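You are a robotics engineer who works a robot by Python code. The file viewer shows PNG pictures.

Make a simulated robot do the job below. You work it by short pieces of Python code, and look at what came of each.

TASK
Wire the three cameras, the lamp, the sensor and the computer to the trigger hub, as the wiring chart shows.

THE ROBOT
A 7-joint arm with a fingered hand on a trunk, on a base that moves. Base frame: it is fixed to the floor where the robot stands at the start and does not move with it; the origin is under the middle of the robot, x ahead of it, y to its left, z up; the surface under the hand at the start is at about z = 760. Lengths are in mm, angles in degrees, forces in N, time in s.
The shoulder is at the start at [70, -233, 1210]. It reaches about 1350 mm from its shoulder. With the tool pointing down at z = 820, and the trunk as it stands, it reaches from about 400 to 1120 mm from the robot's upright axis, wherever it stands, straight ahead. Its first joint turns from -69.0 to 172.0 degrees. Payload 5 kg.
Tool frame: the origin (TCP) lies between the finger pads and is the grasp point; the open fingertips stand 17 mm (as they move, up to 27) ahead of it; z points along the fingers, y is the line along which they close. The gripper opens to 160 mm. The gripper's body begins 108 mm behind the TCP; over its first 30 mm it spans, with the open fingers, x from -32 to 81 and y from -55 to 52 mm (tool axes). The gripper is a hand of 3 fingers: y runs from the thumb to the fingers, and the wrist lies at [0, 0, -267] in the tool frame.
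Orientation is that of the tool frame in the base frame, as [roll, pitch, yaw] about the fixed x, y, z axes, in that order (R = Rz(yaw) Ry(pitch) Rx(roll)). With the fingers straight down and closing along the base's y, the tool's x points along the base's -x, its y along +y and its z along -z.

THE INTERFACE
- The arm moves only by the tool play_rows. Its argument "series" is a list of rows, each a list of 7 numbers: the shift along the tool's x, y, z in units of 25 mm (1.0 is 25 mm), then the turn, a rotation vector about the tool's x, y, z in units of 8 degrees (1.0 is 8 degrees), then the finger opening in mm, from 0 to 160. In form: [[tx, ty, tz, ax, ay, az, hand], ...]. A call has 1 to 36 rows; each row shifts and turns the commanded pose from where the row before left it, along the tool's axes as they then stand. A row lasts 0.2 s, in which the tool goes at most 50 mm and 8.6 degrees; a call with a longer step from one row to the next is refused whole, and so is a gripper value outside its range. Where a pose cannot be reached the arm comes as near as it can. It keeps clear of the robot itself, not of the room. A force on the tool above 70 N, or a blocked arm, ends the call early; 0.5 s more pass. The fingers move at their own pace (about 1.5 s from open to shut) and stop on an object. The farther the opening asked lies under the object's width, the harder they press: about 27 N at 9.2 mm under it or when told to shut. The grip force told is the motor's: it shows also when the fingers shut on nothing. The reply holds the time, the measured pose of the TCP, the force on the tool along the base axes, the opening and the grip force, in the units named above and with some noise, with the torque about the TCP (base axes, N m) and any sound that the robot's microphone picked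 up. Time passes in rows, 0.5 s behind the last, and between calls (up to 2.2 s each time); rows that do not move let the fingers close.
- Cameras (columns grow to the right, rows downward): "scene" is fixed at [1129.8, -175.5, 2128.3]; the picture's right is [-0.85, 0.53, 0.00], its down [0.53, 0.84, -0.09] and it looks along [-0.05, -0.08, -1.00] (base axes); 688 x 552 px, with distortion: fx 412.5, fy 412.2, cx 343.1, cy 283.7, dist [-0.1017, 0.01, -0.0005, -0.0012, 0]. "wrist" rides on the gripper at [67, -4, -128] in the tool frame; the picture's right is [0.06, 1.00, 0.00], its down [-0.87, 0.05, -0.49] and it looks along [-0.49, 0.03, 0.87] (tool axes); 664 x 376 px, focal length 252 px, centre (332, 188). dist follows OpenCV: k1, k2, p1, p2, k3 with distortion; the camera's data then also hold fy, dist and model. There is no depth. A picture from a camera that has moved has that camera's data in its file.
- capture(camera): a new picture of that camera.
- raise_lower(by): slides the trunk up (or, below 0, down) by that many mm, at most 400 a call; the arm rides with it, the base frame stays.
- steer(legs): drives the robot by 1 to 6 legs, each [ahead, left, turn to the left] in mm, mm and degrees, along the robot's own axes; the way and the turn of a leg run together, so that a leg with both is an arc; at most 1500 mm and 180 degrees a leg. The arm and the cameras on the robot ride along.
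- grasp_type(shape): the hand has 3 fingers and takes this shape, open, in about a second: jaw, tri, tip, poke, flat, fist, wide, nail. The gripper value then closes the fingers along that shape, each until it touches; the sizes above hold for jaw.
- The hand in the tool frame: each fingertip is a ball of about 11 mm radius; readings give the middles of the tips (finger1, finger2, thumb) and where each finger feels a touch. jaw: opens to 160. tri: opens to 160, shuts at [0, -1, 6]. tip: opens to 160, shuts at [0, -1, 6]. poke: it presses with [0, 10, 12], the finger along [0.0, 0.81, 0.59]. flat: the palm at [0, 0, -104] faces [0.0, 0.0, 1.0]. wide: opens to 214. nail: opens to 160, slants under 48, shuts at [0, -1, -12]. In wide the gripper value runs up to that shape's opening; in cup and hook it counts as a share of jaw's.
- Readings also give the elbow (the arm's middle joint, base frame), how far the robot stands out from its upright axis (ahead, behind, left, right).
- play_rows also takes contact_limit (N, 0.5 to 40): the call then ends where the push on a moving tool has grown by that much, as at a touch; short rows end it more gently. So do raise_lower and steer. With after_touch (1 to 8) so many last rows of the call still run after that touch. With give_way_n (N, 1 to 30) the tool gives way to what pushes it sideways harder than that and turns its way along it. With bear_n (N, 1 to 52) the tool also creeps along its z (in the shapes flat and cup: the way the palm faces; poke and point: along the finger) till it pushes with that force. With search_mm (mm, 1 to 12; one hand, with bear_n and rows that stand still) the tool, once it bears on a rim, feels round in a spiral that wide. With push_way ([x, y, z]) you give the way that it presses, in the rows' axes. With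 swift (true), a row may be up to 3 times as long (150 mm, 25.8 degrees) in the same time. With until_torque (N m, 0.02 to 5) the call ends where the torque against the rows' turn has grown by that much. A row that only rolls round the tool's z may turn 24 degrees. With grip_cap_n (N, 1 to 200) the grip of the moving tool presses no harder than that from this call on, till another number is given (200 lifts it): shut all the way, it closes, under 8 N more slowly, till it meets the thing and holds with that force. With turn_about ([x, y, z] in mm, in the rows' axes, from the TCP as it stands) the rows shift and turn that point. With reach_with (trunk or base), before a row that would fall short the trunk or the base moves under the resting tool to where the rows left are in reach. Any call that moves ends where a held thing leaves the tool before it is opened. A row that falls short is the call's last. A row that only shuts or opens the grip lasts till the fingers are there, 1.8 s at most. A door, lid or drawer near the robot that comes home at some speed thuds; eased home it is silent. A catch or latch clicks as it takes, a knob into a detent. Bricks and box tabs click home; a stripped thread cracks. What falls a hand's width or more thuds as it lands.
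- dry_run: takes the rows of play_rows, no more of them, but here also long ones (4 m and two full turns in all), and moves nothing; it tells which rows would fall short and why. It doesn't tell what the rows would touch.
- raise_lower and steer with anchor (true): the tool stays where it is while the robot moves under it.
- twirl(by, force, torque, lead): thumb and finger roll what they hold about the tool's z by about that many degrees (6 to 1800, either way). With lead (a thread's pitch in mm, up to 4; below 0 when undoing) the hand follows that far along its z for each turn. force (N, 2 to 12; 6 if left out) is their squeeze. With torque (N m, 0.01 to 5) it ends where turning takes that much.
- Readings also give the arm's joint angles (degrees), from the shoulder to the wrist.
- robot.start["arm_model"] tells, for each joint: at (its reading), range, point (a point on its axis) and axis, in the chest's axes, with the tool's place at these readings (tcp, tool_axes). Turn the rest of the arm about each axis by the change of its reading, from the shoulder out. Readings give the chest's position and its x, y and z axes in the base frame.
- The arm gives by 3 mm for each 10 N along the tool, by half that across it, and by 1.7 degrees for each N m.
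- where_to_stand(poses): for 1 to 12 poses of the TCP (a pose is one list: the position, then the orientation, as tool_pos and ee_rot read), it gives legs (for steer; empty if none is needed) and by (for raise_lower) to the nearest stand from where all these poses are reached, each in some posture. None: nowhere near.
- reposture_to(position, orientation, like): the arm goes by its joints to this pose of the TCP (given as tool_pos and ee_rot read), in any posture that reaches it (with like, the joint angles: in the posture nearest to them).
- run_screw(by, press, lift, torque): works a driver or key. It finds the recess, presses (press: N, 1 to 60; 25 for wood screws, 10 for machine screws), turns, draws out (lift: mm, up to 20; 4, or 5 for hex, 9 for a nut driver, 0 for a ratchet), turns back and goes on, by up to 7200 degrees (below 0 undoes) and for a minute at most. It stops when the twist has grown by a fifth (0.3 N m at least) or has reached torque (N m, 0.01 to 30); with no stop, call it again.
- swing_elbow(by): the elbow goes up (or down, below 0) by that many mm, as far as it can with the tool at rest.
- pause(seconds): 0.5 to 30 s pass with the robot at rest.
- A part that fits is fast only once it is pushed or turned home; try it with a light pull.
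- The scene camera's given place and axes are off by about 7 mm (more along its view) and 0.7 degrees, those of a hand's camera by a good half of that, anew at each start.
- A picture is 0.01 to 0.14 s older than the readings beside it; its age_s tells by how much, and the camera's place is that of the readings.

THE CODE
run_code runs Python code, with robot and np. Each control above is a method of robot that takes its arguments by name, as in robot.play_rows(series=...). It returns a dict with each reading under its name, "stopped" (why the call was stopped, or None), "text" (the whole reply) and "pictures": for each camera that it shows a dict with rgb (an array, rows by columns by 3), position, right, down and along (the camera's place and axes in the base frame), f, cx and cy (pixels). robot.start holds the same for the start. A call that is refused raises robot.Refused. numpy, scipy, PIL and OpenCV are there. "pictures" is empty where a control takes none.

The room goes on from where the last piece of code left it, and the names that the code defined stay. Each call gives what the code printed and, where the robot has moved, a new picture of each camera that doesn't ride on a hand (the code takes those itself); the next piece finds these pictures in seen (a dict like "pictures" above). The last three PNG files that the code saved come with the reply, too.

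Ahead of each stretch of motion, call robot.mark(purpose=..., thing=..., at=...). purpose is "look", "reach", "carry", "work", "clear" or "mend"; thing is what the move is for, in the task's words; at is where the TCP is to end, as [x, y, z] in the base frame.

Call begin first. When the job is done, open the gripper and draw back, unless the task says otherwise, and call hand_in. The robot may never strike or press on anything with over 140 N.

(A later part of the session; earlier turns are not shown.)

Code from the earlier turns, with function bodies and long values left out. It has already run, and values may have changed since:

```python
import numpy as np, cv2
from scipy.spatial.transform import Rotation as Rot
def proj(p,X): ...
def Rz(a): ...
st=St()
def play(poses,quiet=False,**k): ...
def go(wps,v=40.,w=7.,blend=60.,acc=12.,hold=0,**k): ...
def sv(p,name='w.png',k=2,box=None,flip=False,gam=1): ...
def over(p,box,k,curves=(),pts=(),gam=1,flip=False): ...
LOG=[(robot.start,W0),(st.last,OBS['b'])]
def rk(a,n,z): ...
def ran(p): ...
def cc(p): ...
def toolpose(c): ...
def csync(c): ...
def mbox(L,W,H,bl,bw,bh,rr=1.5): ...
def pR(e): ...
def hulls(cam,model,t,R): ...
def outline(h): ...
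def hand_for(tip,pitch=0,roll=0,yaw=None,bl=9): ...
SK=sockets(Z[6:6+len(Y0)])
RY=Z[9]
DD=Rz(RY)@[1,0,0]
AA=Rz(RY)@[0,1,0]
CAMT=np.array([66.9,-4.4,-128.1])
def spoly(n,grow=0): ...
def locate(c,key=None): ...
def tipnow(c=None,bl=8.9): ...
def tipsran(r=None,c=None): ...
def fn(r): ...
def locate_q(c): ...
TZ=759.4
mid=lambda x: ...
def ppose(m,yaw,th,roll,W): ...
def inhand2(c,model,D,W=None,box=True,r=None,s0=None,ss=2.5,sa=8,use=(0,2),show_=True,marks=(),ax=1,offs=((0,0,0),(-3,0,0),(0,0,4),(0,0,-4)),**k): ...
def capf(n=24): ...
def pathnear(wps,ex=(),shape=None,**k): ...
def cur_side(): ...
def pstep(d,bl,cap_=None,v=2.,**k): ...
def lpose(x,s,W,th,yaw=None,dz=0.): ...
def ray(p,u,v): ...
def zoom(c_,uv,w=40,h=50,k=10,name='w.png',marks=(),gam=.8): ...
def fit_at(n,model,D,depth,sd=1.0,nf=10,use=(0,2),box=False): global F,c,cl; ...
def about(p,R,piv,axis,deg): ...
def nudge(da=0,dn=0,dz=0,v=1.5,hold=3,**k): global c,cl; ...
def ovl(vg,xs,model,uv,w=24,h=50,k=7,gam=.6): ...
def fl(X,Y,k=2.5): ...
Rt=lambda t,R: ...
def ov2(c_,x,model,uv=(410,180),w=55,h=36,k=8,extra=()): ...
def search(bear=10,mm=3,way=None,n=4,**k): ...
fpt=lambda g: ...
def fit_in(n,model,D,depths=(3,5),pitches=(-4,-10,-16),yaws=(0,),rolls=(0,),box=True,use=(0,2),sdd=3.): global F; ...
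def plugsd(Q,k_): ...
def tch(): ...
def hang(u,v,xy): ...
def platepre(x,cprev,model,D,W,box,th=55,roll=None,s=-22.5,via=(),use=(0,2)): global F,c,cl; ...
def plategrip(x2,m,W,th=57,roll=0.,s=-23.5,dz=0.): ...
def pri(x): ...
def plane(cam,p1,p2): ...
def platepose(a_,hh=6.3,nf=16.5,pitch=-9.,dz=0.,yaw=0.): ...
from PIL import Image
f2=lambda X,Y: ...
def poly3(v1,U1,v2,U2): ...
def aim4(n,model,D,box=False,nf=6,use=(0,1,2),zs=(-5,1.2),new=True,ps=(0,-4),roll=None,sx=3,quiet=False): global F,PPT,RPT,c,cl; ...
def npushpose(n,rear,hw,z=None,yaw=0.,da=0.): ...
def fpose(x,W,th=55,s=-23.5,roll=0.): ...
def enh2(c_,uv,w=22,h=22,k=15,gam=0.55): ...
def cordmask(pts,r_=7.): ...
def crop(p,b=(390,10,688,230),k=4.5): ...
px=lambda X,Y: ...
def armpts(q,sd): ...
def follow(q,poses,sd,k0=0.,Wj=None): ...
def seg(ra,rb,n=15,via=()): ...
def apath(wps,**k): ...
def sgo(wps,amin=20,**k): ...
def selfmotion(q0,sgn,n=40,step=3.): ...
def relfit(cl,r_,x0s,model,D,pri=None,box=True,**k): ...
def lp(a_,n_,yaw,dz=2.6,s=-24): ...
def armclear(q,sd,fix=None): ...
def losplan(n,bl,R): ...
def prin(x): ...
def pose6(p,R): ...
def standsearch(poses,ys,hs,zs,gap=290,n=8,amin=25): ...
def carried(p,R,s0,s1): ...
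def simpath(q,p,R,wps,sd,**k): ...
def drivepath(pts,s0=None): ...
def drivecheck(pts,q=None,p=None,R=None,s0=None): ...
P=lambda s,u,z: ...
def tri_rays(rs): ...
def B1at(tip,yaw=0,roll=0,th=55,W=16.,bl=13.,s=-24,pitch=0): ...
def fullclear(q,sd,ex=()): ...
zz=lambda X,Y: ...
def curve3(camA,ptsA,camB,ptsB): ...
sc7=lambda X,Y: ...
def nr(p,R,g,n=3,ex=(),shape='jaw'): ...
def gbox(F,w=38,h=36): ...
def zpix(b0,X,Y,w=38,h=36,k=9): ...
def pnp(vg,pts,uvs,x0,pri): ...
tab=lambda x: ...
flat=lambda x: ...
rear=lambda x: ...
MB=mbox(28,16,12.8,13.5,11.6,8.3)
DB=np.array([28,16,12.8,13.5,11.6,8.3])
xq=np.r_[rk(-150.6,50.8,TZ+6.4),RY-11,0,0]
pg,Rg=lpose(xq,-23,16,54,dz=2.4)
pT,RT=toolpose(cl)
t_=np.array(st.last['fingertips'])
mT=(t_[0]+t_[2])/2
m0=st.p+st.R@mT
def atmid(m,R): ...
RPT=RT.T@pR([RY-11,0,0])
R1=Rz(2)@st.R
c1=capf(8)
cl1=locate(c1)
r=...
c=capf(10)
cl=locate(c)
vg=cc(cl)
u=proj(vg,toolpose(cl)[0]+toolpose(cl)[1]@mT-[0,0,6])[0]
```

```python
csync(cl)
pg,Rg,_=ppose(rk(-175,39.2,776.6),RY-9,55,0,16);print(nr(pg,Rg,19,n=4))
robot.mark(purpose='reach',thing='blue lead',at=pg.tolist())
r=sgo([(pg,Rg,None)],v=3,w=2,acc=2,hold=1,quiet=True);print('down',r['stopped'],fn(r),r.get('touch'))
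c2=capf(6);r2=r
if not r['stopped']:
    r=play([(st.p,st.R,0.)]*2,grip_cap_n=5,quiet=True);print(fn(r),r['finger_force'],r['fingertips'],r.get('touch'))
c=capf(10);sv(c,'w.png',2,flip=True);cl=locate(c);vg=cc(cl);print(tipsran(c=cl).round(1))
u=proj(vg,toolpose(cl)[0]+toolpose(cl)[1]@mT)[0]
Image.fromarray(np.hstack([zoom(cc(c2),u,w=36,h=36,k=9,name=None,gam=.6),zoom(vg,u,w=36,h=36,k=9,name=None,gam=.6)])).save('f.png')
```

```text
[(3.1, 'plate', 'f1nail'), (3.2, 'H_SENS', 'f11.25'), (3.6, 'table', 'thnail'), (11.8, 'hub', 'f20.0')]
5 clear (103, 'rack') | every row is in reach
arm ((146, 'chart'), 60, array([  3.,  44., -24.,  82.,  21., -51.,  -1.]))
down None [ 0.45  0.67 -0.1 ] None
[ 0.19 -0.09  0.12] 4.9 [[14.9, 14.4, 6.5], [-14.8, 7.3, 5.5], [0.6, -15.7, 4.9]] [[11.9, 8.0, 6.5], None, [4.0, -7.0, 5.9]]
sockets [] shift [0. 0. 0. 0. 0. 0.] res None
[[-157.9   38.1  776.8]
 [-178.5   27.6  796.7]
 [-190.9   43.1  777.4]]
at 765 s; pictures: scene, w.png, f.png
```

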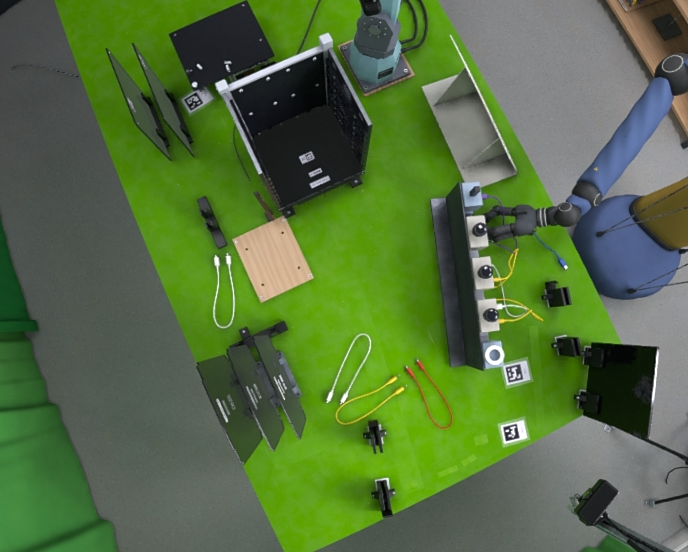

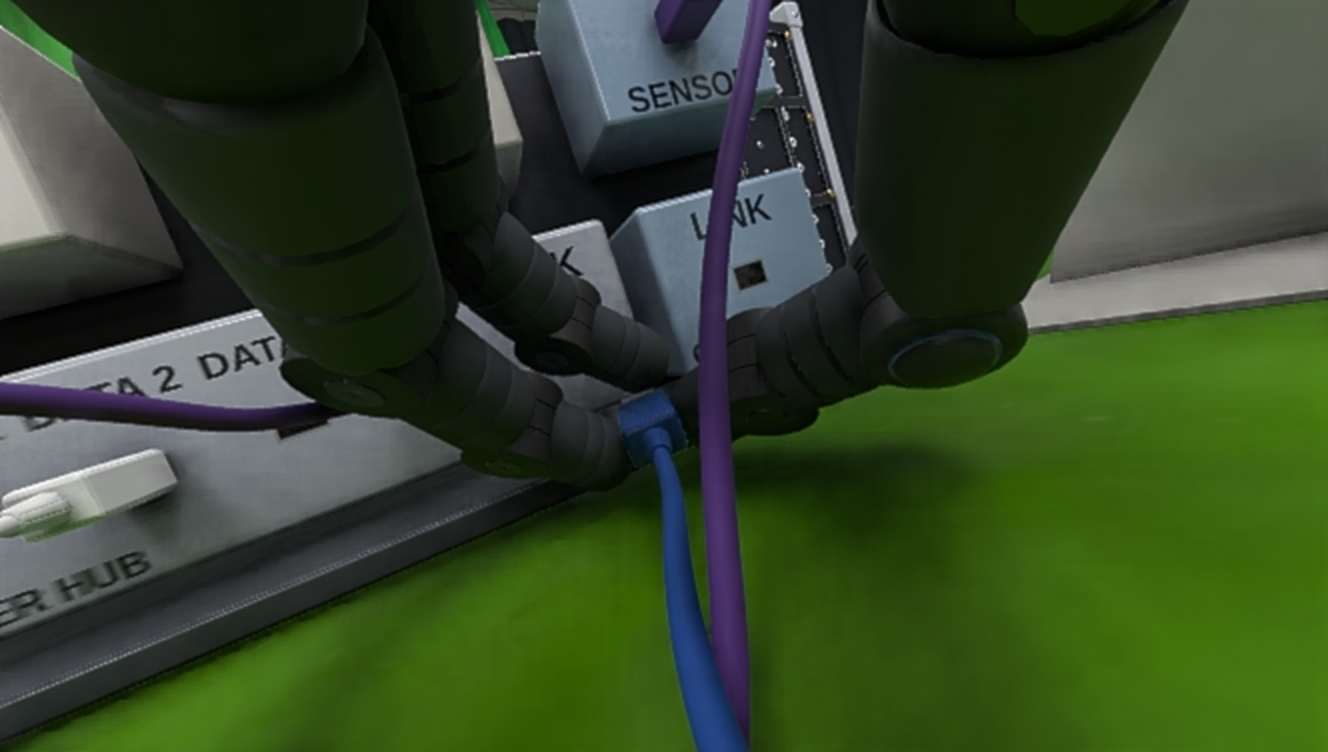

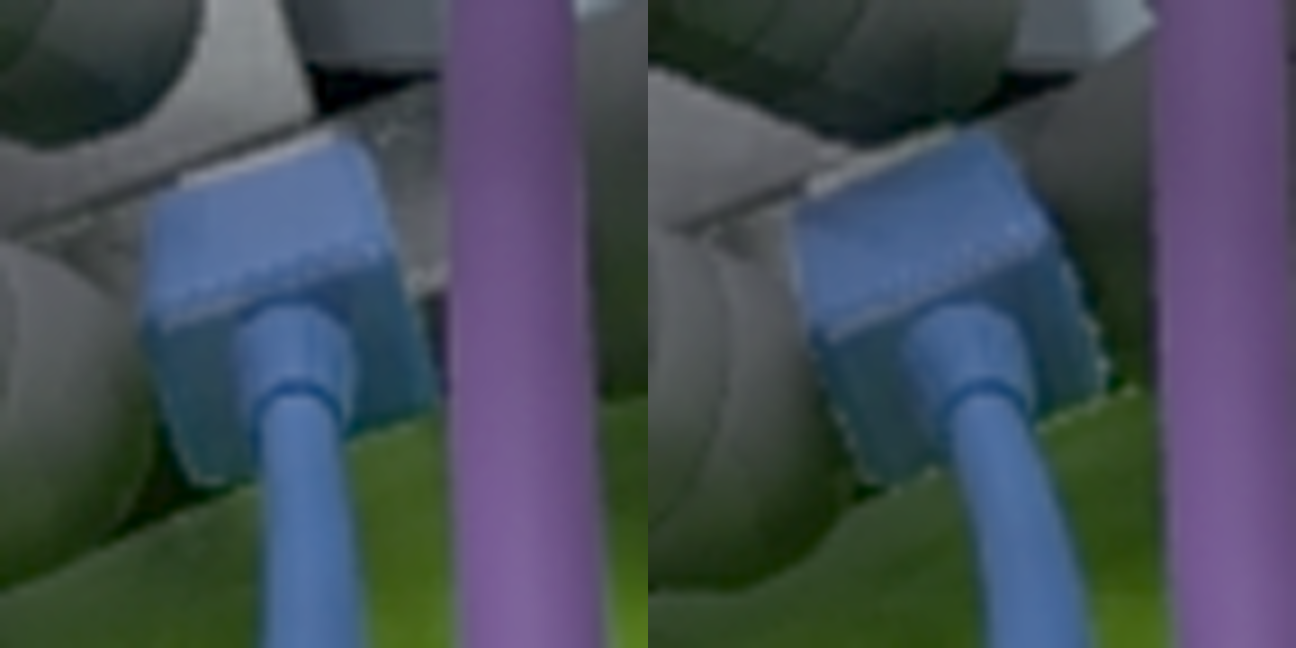

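```python
pT,RT=toolpose(cl);t_=np.array(st.last['fingertips']);mT=(t_[0]+t_[2])/2
RPT=RT.T@pR([RY-9,0,-3]);PPT=mT+RPT@[24,0,1.5]
F=inhand2(cl,MB,DB,s0=-24,ss=4,sa=12,offs=((0,0,0),(-3,0,0),(3,0,0),(0,0,4),(0,0,-4)))
for e in LOG[-40:]:
    r_=e[0]
    if r_.get('shape')=='jaw' and r_['finger_force']>3: t=np.array(r_['fingertips']);print(r_['time_s'],r_['finger_force'],np.linalg.norm(t[0]-t[2]).round(1))
```

```text
sc 20 a,n,z [-177.57   19.72  779.03] ypr [-13.52   3.1   -9.48] sd [1.75 1.49 0.38 0.6  0.62 1.73] moved [-2.87  0.02  0.44] [-4.52  3.1  -6.48]
 touches in plug [[-21.5, 8.3, -2.2], [-19.5, -8.5, -4.1]] balls [[-22.4, 15.2, -1.0], [-8.4, -5.5, 16.6], [-19.5, -17.7, -5.7]]
498.2 10.2 30.5
501.9 10.4 30.9
502.9 10.3 30.9
576.1 9.6 36.1
580.7 10.4 32.4
582.6 10.3 33.9
631.5 3.9 34.4
633.2 4.2 34.4
639.2 6.3 35.7
641.2 7.6 35.5
644.1 7.5 34.6
654.8 17.9 29.6
657.2 18.2 29.7
at 765 s; pictures: f.png
```

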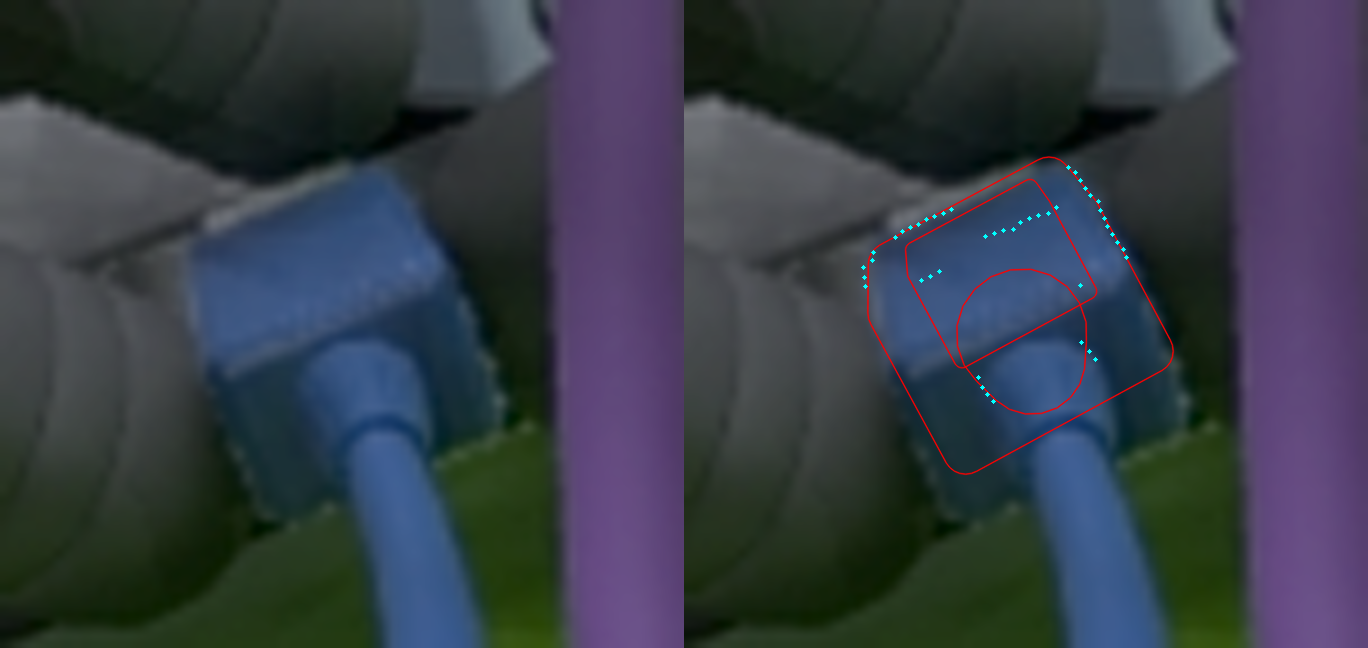

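```python
def boxpts(D): hw,hh=D[1]/2-.35,D[2]/2-.35;return {'TL':(-28,hw,hh),'TR':(-28,-hw,hh),'BR':(-28,-hw,-hh),'BL':(-28,hw,-hh),'FL':(-.3,hw,hh),'FR':(-.3,-hw,hh),'RE':(-38,0,0),'RB':(-28,0,0)}
def corners(cl,b0,uv,D,model,x0,s0=-24,ss=2.5,k=9,w=38,h=36,r=None):
    global F,RPT,PPT
    r=st.last if r is None else r;vg=cc(cl);pT,RT=toolpose(cl);t=np.array(r['fingertips']);m=pT+RT@(t[0]+t[2])/2;P=boxpts(D)
    pri=lambda x:[((pR(x[3:]).T@(m-x[:3]))[0]-s0)/ss]
    x=pnp(vg,[P[a] for a in uv],[zpix(b0,*u,w=w,h=h,k=k) for u in uv.values()],x0,pri)
    print('balls',[(pR(x[3:]).T@(pT+RT@q-x[:3])).round(1).tolist() for q in t])
    RPT,PPT=RT.T@pR(x[3:]),RT.T@(x[:3]-pT)
    Image.fromarray(ovl(vg,[x],model,proj(vg,mid(x))[0],w=36,h=36,k=9)).save('f.png');return x
b0=gbox(F)
x=corners(cl,b0,dict(TL=(222,378),TR=(448,268),BR=(508,412),BL=(272,528),FL=(186,243),FR=(375,165),RE=(385,447)),DB,MB,F['x'],ss=10)
```

```text
res 4.93 [-178.68   13.7   778.46] [-12.24  -7.22  -4.78]
balls [[-28.3, 14.9, 3.1], [-11.2, -4.4, 19.6], [-26.0, -18.3, 0.7]]
at 765 s; pictures: f.png
```

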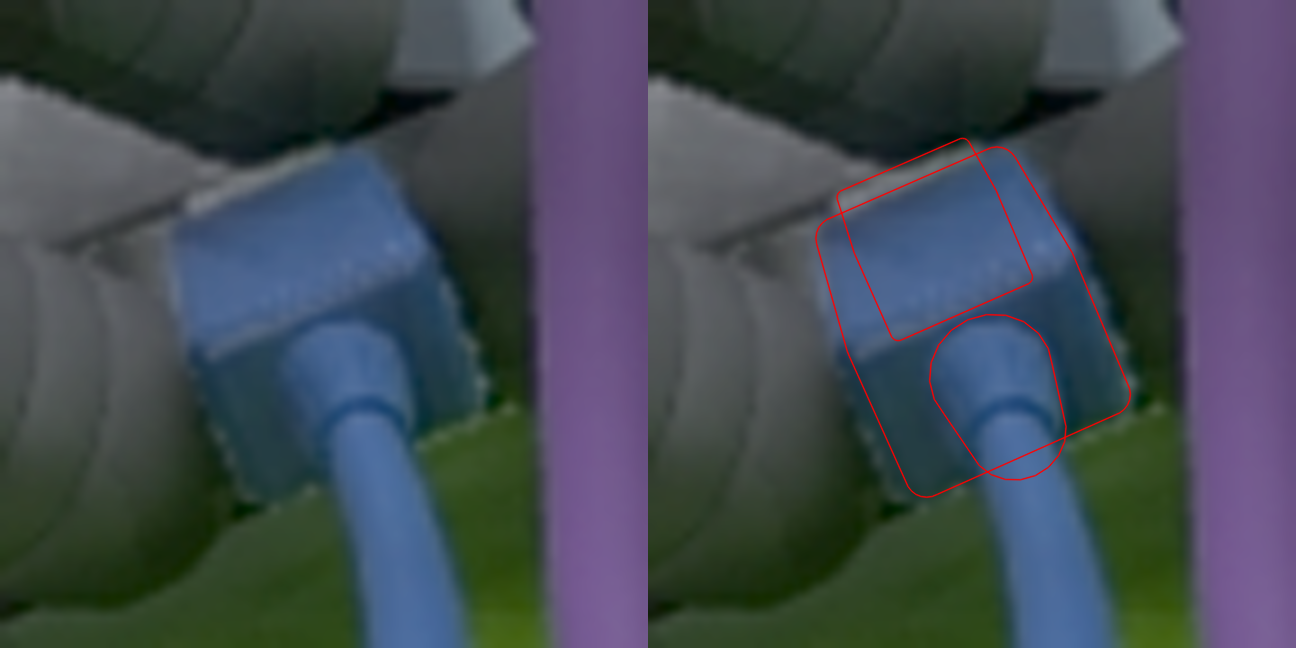

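```python
def shift_s(ds):
    global PPT
    PPT=PPT*1.0;o=np.array(CAMT,float);d=(PPT-o)/np.linalg.norm(PPT-o);PPT=PPT+d*ds
shift_s(-3);csync(cl)
S_=SK['H_LINK'];bl=13.5
robot.mark(purpose='carry',thing='blue lead to HUB LINK',at=hand_for(S_-DD*10,bl=bl)[0].tolist())
p1,R1=hand_for(S_-DD*12-AA*2,bl=bl)
wps=[(st.p+[0,0,6]-DD*5,None,0),(p1-AA*10-[0,0,8]-DD*4,R1,0),(p1,R1,0)]
print(pathnear(wps,v=7,w=3),np.degrees(np.arccos(-R1[2,2])))
r=sgo(wps,v=7,w=3,acc=3,blend=6,hold=3,grip_cap_n=11);print(r['fingertips'],r.get('touch'))
c=capf(20);LOG.append((st.last,c));sv(c,'w.png',2,flip=True);cl=locate(c);vg=cc(cl)
u=proj(vg,toolpose(cl)[0]+toolpose(cl)[1]@mT)[0];b0=(int(u[0]-38),int(u[1]-36))
Image.fromarray(np.hstack([zoom(vg,u,w=38,h=36,k=9,name=None,gam=.55),zoom(vg,u,w=38,h=36,k=9,name=None,gam=.55,marks=proj(vg,spoly('H_LINK'))[:-1])])).save('f.png')
```

```text
[('H_SENS', (8.8, 'f11.25')), ('plate', (11.0, 'f1nail')), ('table', (11.2, 'thnail')), ('hub', (23.7, 'f20.0'))] 48.871880635239485
10 clear (94, 'chart') | every row is in reach
arm ((130, 'chart'), 56, array([ -3.,  47., -10.,  88.,  -6., -43.,   9.]))
t 767.3 pos [556.4, -191.1, 819.9] rot [147.7, 38.9, 119.6] F [-0.7, -0.4, 0.8] M [-0.03, 0.03, 0.0] w 4.7 gf 11.1 stop None
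[[14.9, 14.4, 6.5], [-15.0, 5.0, 2.6], [-0.3, -13.7, 3.9]] [[12.9, 8.3, 6.0], [-8.5, 4.1, 14.5], [4.4, -6.8, 6.2]]
sockets ['B_DATA', 'H_D3'] shift [1.58 0.38 0.07 0.02 0.   0.09] res 0.062066744789092354
at 767 s; pictures: scene, w.png, f.png
```

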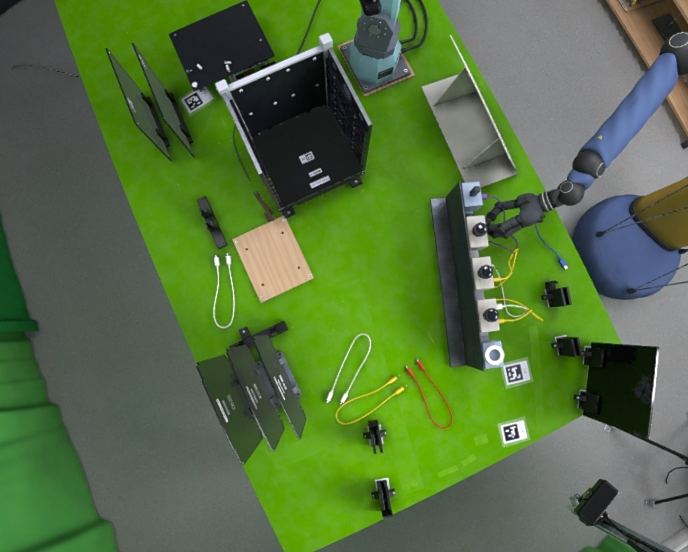

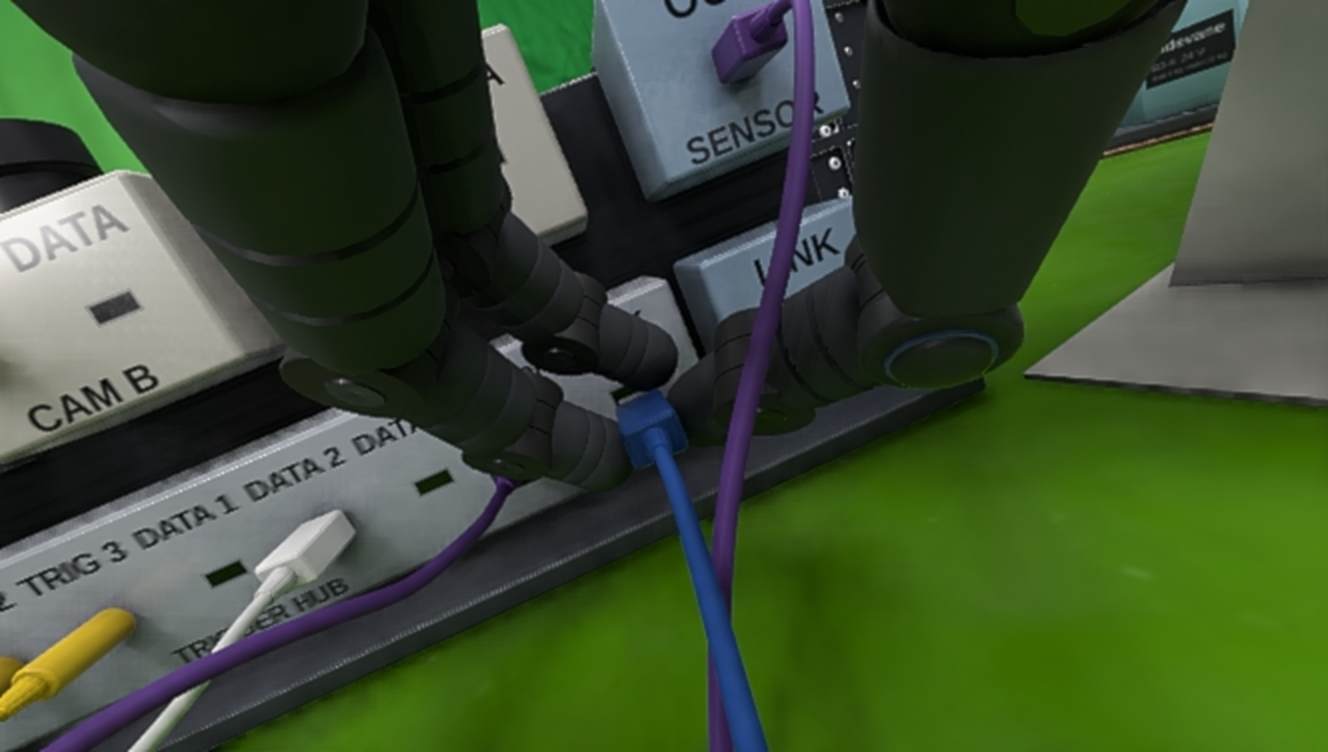

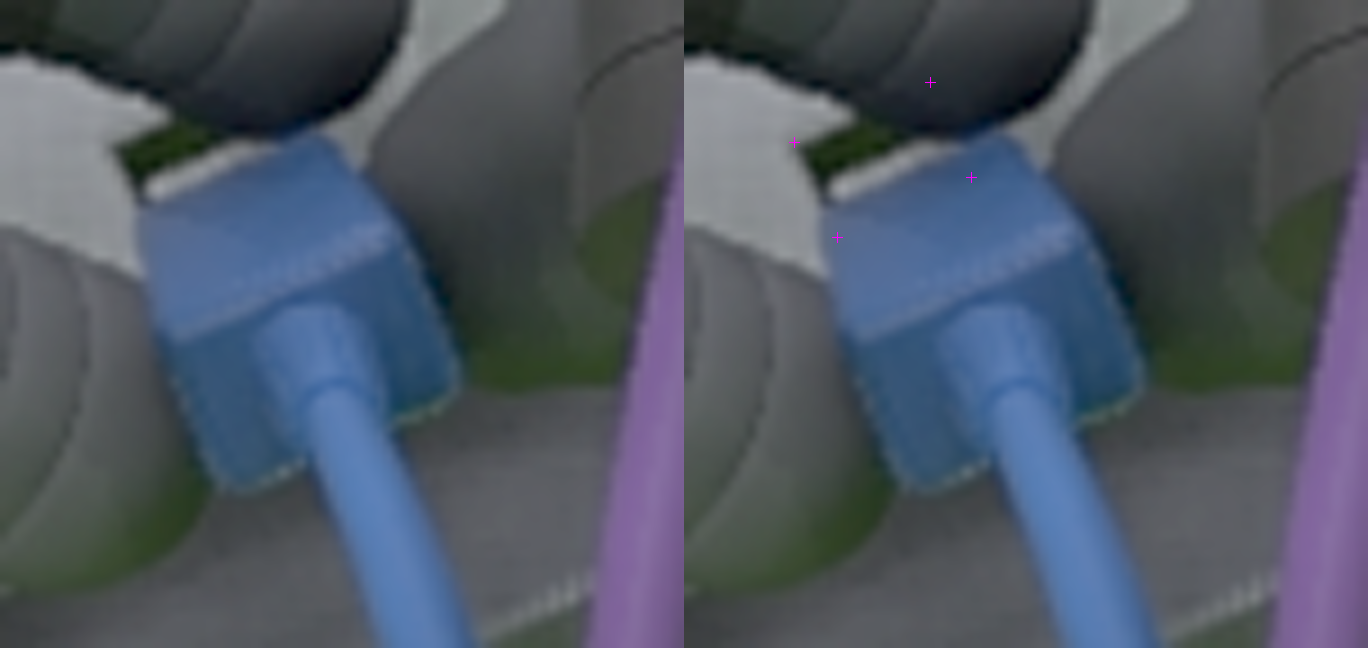

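```python
pT,RT=toolpose(cl);x0=np.r_[pT+RT@PPT,Rot.from_matrix(RT@RPT).as_euler('ZYX',degrees=True)]
x=corners(cl,b0,dict(TL=(172,345),TR=(397,232),BR=(467,383),BL=(228,500),FL=(135,213),FR=(318,127)),DB,MB,x0,s0=-24.5,ss=1.0)
tip=x[:3]+pR(x[3:])@[bl,0,0];print('tip-socket',ran(tip)-ran(S_),'f2 touch in plug',pR(x[3:]).T@(pT+RT@np.array(st.last['touch'][1])-x[:3]))
for u_ in((148,185),(245,142)):
    o,d=ray(vg,*zpix(b0,*u_));l=((tip-o)@DD)/(d@DD);print(ran(o+d*l)-ran(tip))
print('cam rel',ran(vg['position'])-ran(S_))
```

```text
res 4.74 [-162.05   25.25  810.97] [ 0.45 -0.54 -0.85]
balls [[-25.5, 14.6, 2.7], [-11.0, -7.7, 19.7], [-23.4, -17.3, 1.8]]
tip-socket [-1.71 11.75 -0.21] f2 touch in plug [-6.65 -3.79  7.41]
[ 6.18 -0.    3.34]
[-2.29  0.    3.35]
cam rel [ -1.94 186.86  51.87]
at 767 s; pictures: f.png
```

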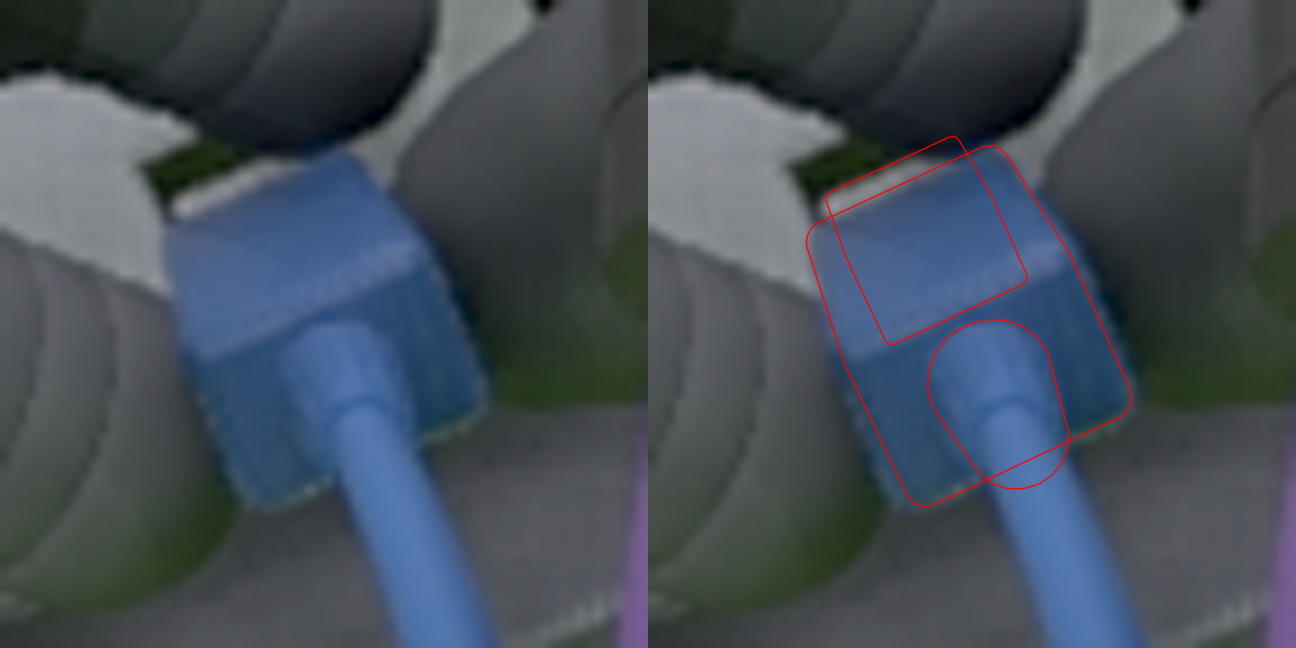

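```python
csync(cl)
robot.mark(purpose='work',thing='blue lead into HUB LINK',at=hand_for(S_+DD*13.5,bl=bl)[0].tolist())
off=-AA*0.5+[0,0,-0.3]
pa,Ra=hand_for(S_-DD*5+off,bl=bl);pb_,Rb_=hand_for(S_+DD*7+off,bl=bl)
print(pathnear([(pa,Ra,0),(pb_,Rb_,0)],v=3))
r=go([(pa,Ra,0),(pb_,Rb_,0)],v=2.5,acc=2,blend=2,hold=2,contact_limit=7,quiet=True)
c=capf(6);cl=locate(c);sv(c,'w.png',2,flip=True)
print(r['stopped'],'F',fn(r),'depth',ran(tipnow(cl,bl))-ran(S_),r['fingertips'],r.get('touch'),r.get('heard'))
```

```text
[('H_SENS', (4.0, 'f10.5')), ('hub', (5.3, 'f20.0')), ('tops', (21.4, 'f21.25')), ('plate', (27.8, 'thnail'))]
sockets ['B_DATA', 'H_D3'] shift [ 0.81 -0.38  0.24  0.04 -0.01  0.07] res 0.06484257322067322
None F [-0.15 -0.17 -0.14] depth [-0.81 -7.22 -0.25] [[14.9, 15.6, 7.4], [-15.5, 5.0, 4.1], [-0.3, -13.7, 3.9]] [[11.7, 8.5, 6.4], [-9.8, 3.7, 13.8], [4.3, -5.7, 6.8]] None
at 770 s; pictures: scene, w.png
```

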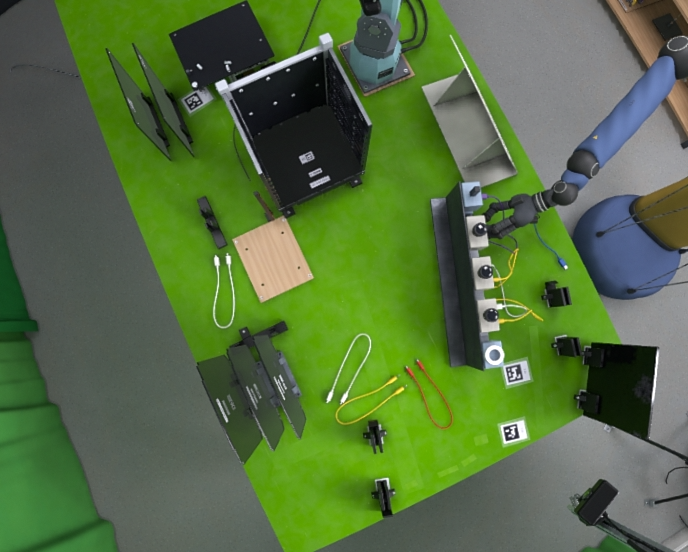

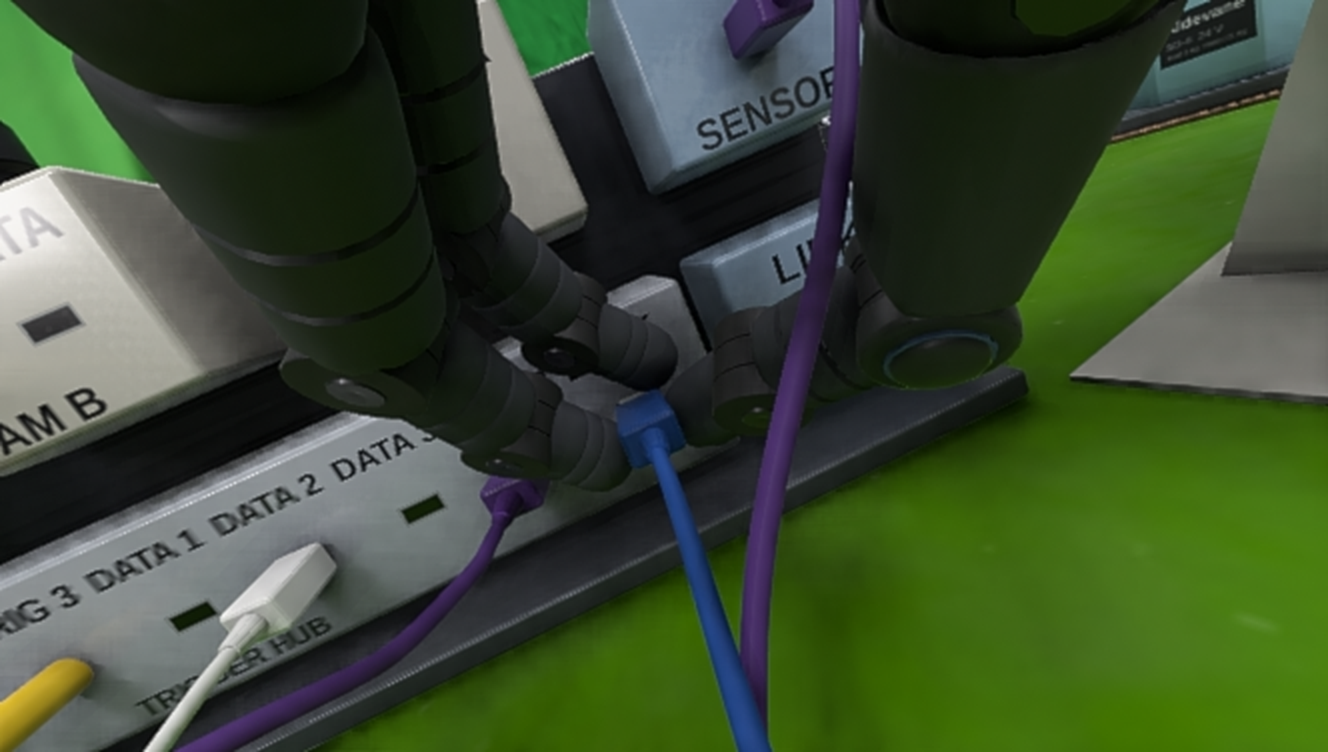

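```python
def pivot(deg,fwd=0.):
    """lean the hand back about the pinch line; the plug stays"""
    t=np.array(st.last['fingertips']);m=st.p+st.R@(t[0]+t[2])/2;u=st.R@(t[0]-t[2]);u/=np.linalg.norm(u)
    p,R=about(st.p,st.R,m,u,-deg);return p+DD*fwd,R
def keep_plug(pn,Rn,fwd):
    global RPT,PPT
    X=st.p+st.R@PPT+DD*fwd;Rp=st.R@RPT;RPT,PPT=Rn.T@Rp,Rn.T@(X-pn)
pn,Rn=pivot(11,2.5);print(np.degrees(np.arccos(-Rn[2,2])),pathnear([(pn,Rn,0),(pn+DD*4,Rn,0)],v=2))
keep_plug(pn,Rn,2.5)
r=sgo([(pn,Rn,0)],v=3,w=3,acc=3,hold=1,quiet=True);print(r['stopped'],fn(r),r.get('touch'),r.get('heard'))
if not r['stopped']:
    c=pstep(6,bl,cap_=19)
sv(c,'w.png',2,flip=True)
```

```text
59.32927293746165 [('H_SENS', (0.8, 'f10.5')), ('hub', (1.3, 'f2nail')), ('tops', (22.0, 'f21.0'))]
4 clear (88, 'rack') | every row is in reach
arm ((120, 'chart'), 58, array([ -3.,  46., -16.,  85.,  13., -36.,   1.]))
None [-0.45  0.22  0.1 ] [[12.3, 9.1, 6.1], [-8.6, 3.8, 14.2], [4.6, -5.0, 5.5]] None
t 772.6 F [-1.6 10.7 -0.7] gf 19.3 depth [ -1.1 -10.8   0.4] f2 [-172.5   16.9  832.5] [[11.1, 9.0, 6.0], [-8.2, 1.3, 9.9], [3.8, -4.7, 4.6]] None
at 773 s; pictures: scene, w.png
```

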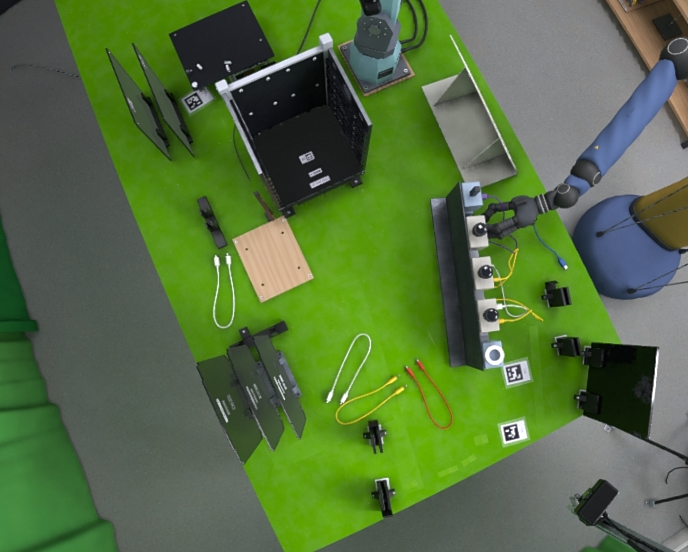

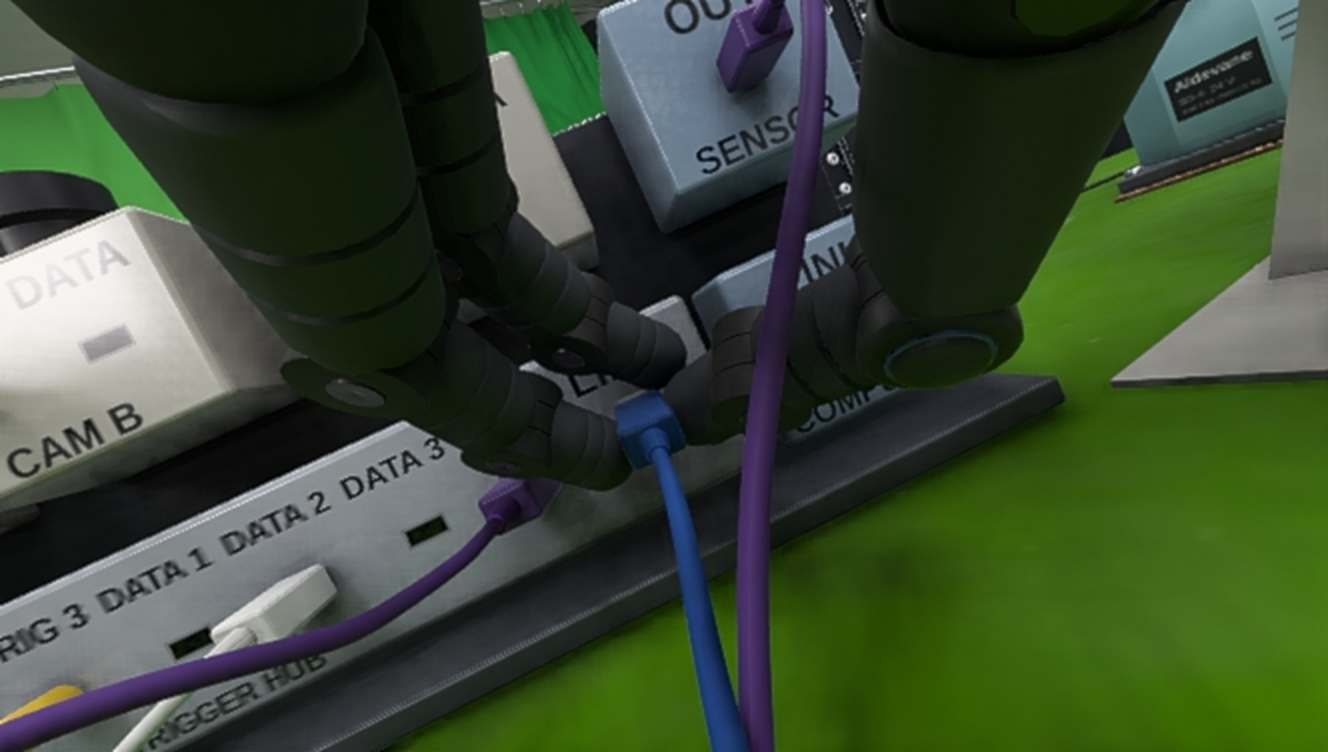

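```python
c=capf(16);cl=locate(c);vg=cc(cl);u=proj(vg,toolpose(cl)[0]+toolpose(cl)[1]@mT)[0];b0=(int(u[0]-38),int(u[1]-36))
xs=[np.r_[S_-pR([RY,p_,0])@[bl-d_,0,0],RY,p_,0] for p_,d_ in((0,11),(-9,10))]
Image.fromarray(np.hstack([zoom(vg,u,w=38,h=36,k=9,name=None,gam=.55),over(vg,(b0[0],b0[1],b0[0]+76,b0[1]+72),9,[outline(q) for q in hulls(vg,MB,xs[0][:3],pR(xs[0][3:]))],proj(vg,spoly('H_LINK'))[:-1],gam=.55)[::-1,::-1]])).save('f.png');print(tipsran(c=cl).round(1))
```

```text
sockets ['H_D3'] shift [ 1.8   0.78 -0.23 -0.01  0.02  0.01] res 0.013087966342368418
[[-146.4   27.9  814.7]
 [-172.5   16.9  832.5]
 [-177.3   25.7  814.1]]
at 773 s; pictures: f.png
```

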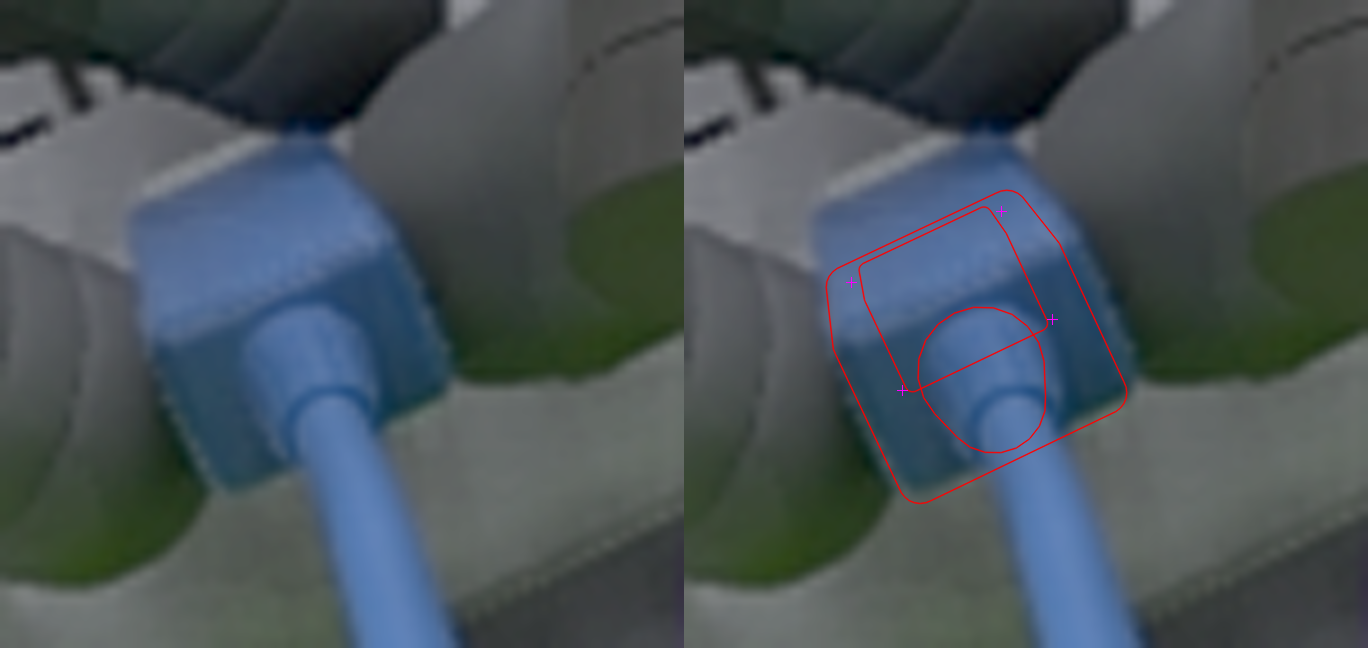

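```python
robot.mark(purpose='mend',thing='blue lead',at=(pg-DD*8).tolist())
r=go([(st.p-DD*7,None,0)],v=4,acc=4,hold=1,quiet=True,grip_cap_n=8);c=capf(4);cl=locate_q(c);csync(cl);print(fn(r),tipsran(c=cl).round(1))
pg,Rg,_=ppose(rk(-175.5,38,777),RY-9,55,0,16)
wps=[(st.p-DD*9-AA*5-[0,0,5],None,0),(pg+[0,0,9]-DD*3,Rg,0),(pg,Rg,0)]
print(pathnear(wps,v=7,w=3))
r=sgo(wps,v=7,w=3,acc=3,blend=5,hold=1,quiet=True);print(r['stopped'],fn(r),r['fingertips'],r.get('touch'))
c=capf(10);cl=locate_q(c);vg=cc(cl);print(tipsran(c=cl).round(1));c1=cl
u=proj(vg,toolpose(cl)[0]+toolpose(cl)[1]@mT)[0];b0=(int(u[0]-38),int(u[1]-36))
Image.fromarray(zoom(vg,u,w=38,h=36,k=9,name=None,gam=.55,marks=proj(vg,[rk(a_,n_,773) for a_ in(-165,-190) for n_ in(0,23.5)]))).save('f.png');sv(c,'w.png',2,flip=True)
```

```text
[-0.72 -0.36 -0.5 ] [[-145.    31.2  814.8]
 [-168.4   20.2  834.1]
 [-179.5   30.6  813.6]]
[('plate', (3.0, 'thnail')), ('H_SENS', (4.7, 'f11.0')), ('table', (6.3, 'thnail')), ('hub', (13.4, 'f2nail'))]
10 clear (98, 'chart') | every row is in reach
arm ((130, 'chart'), 59, array([  3.,  42., -21.,  81.,  21., -50.,  -4.]))
None [-0.4   3.04  3.5 ] [[14.7, 16.5, 6.6], [-14.8, 5.3, 4.3], [-0.3, -14.4, 3.8]] [[10.5, 10.1, 10.7], None, [4.0, -6.6, 5.3]]
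[[-158.3   34.6  777.6]
 [-182.2   26.6  796.7]
 [-192.2   40.6  779.2]]
at 776 s; pictures: scene, f.png, w.png
```

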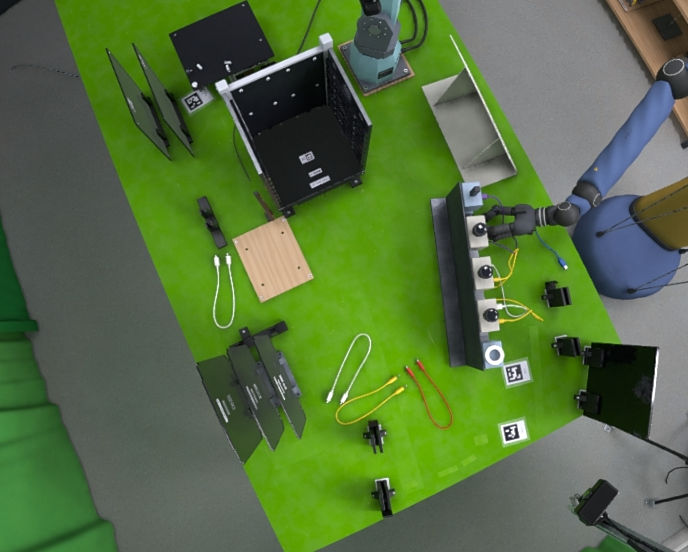

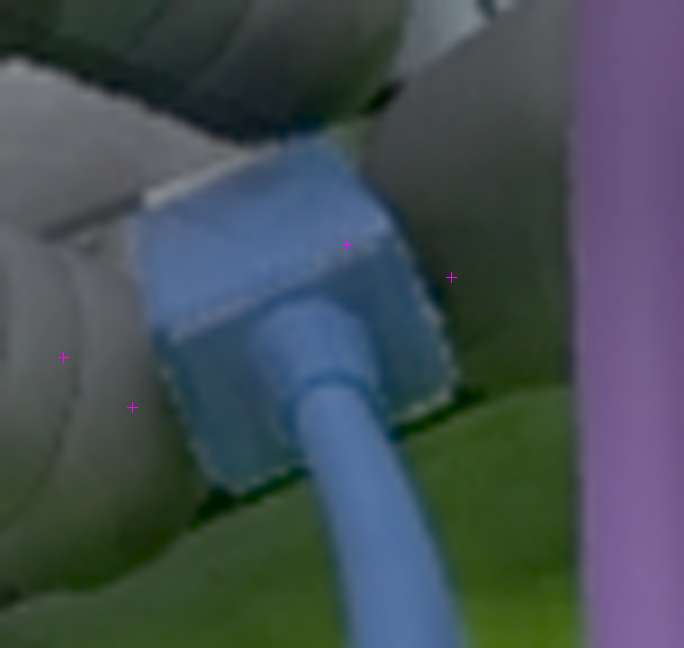

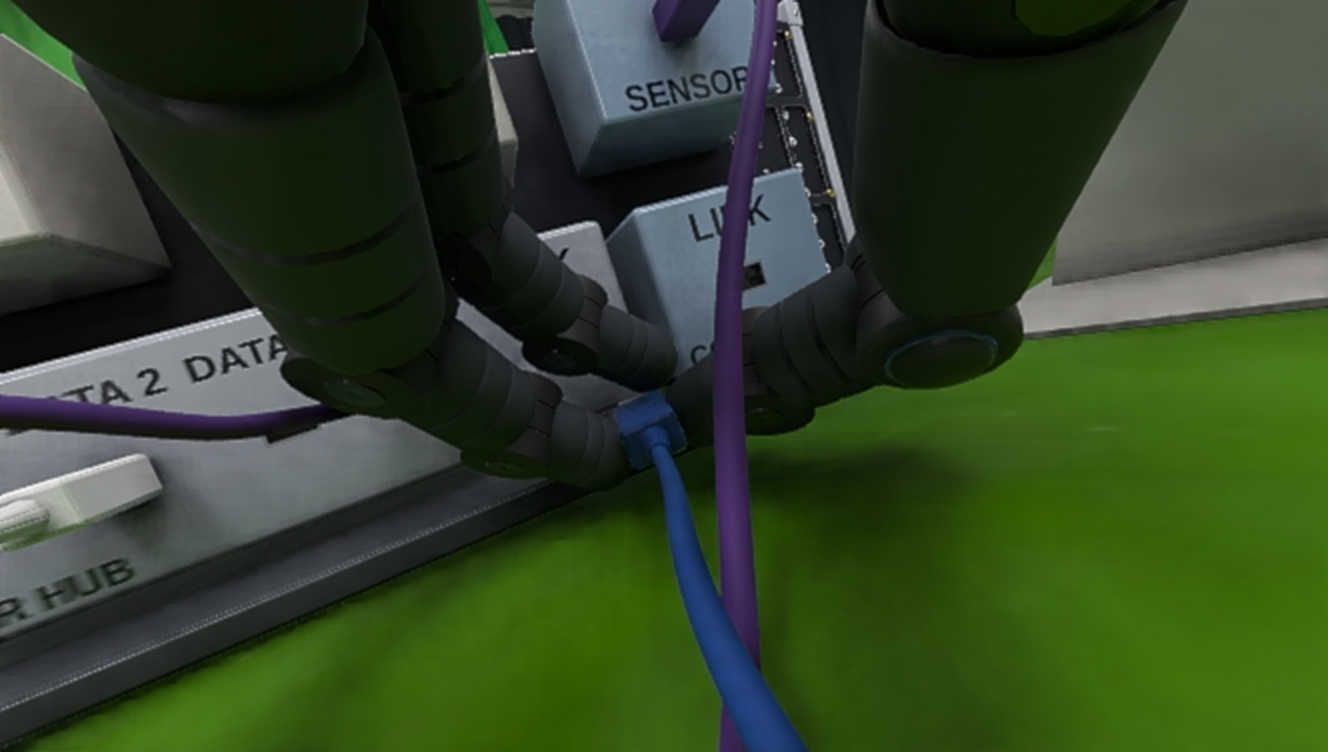

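```python
r=play([(st.p,st.R,24.)],quiet=True);print(r['stopped'],fn(r),r.get('touch'))
c=capf(10);c2=locate_q(c);print(tipsran(c=c2).round(1))
csync(c2)
pg,Rg,_=ppose(rk(-172.5,46.3,777.2),RY-12,55,0,16)
r=sgo([(pg,Rg,24.)],v=3,w=2,acc=3,hold=1,quiet=True);print(r['stopped'],fn(r),r.get('touch'))
c=capf(10);cl=locate_q(c);vg=cc(cl);print(tipsran(c=cl).round(1))
Image.fromarray(np.hstack([zoom(cc(c2),u,w=38,h=36,k=9,name=None,gam=.55),zoom(vg,u,w=38,h=36,k=9,name=None,gam=.55)])).save('f.png');sv(c,'w.png',2,flip=True)
```

```text
None [-0.14  0.89  0.32] None
[[-151.5   32.8  780.8]
 [-168.7   20.1  802. ]
 [-200.7   43.2  775.4]]
4 clear (106, 'rack') | every row is in reach
arm ((147, 'holder1'), 58, array([  3.,  41., -22.,  82.,  26., -53.,  -6.]))
None [ 0.18 -1.03  4.3 ] [None, None, [6.4, -26.3, 19.5]]
[[-149.9   37.3  776.4]
 [-166.1   24.9  799.9]
 [-196.2   49.   772.7]]
at 780 s; pictures: scene, f.png, w.png
```

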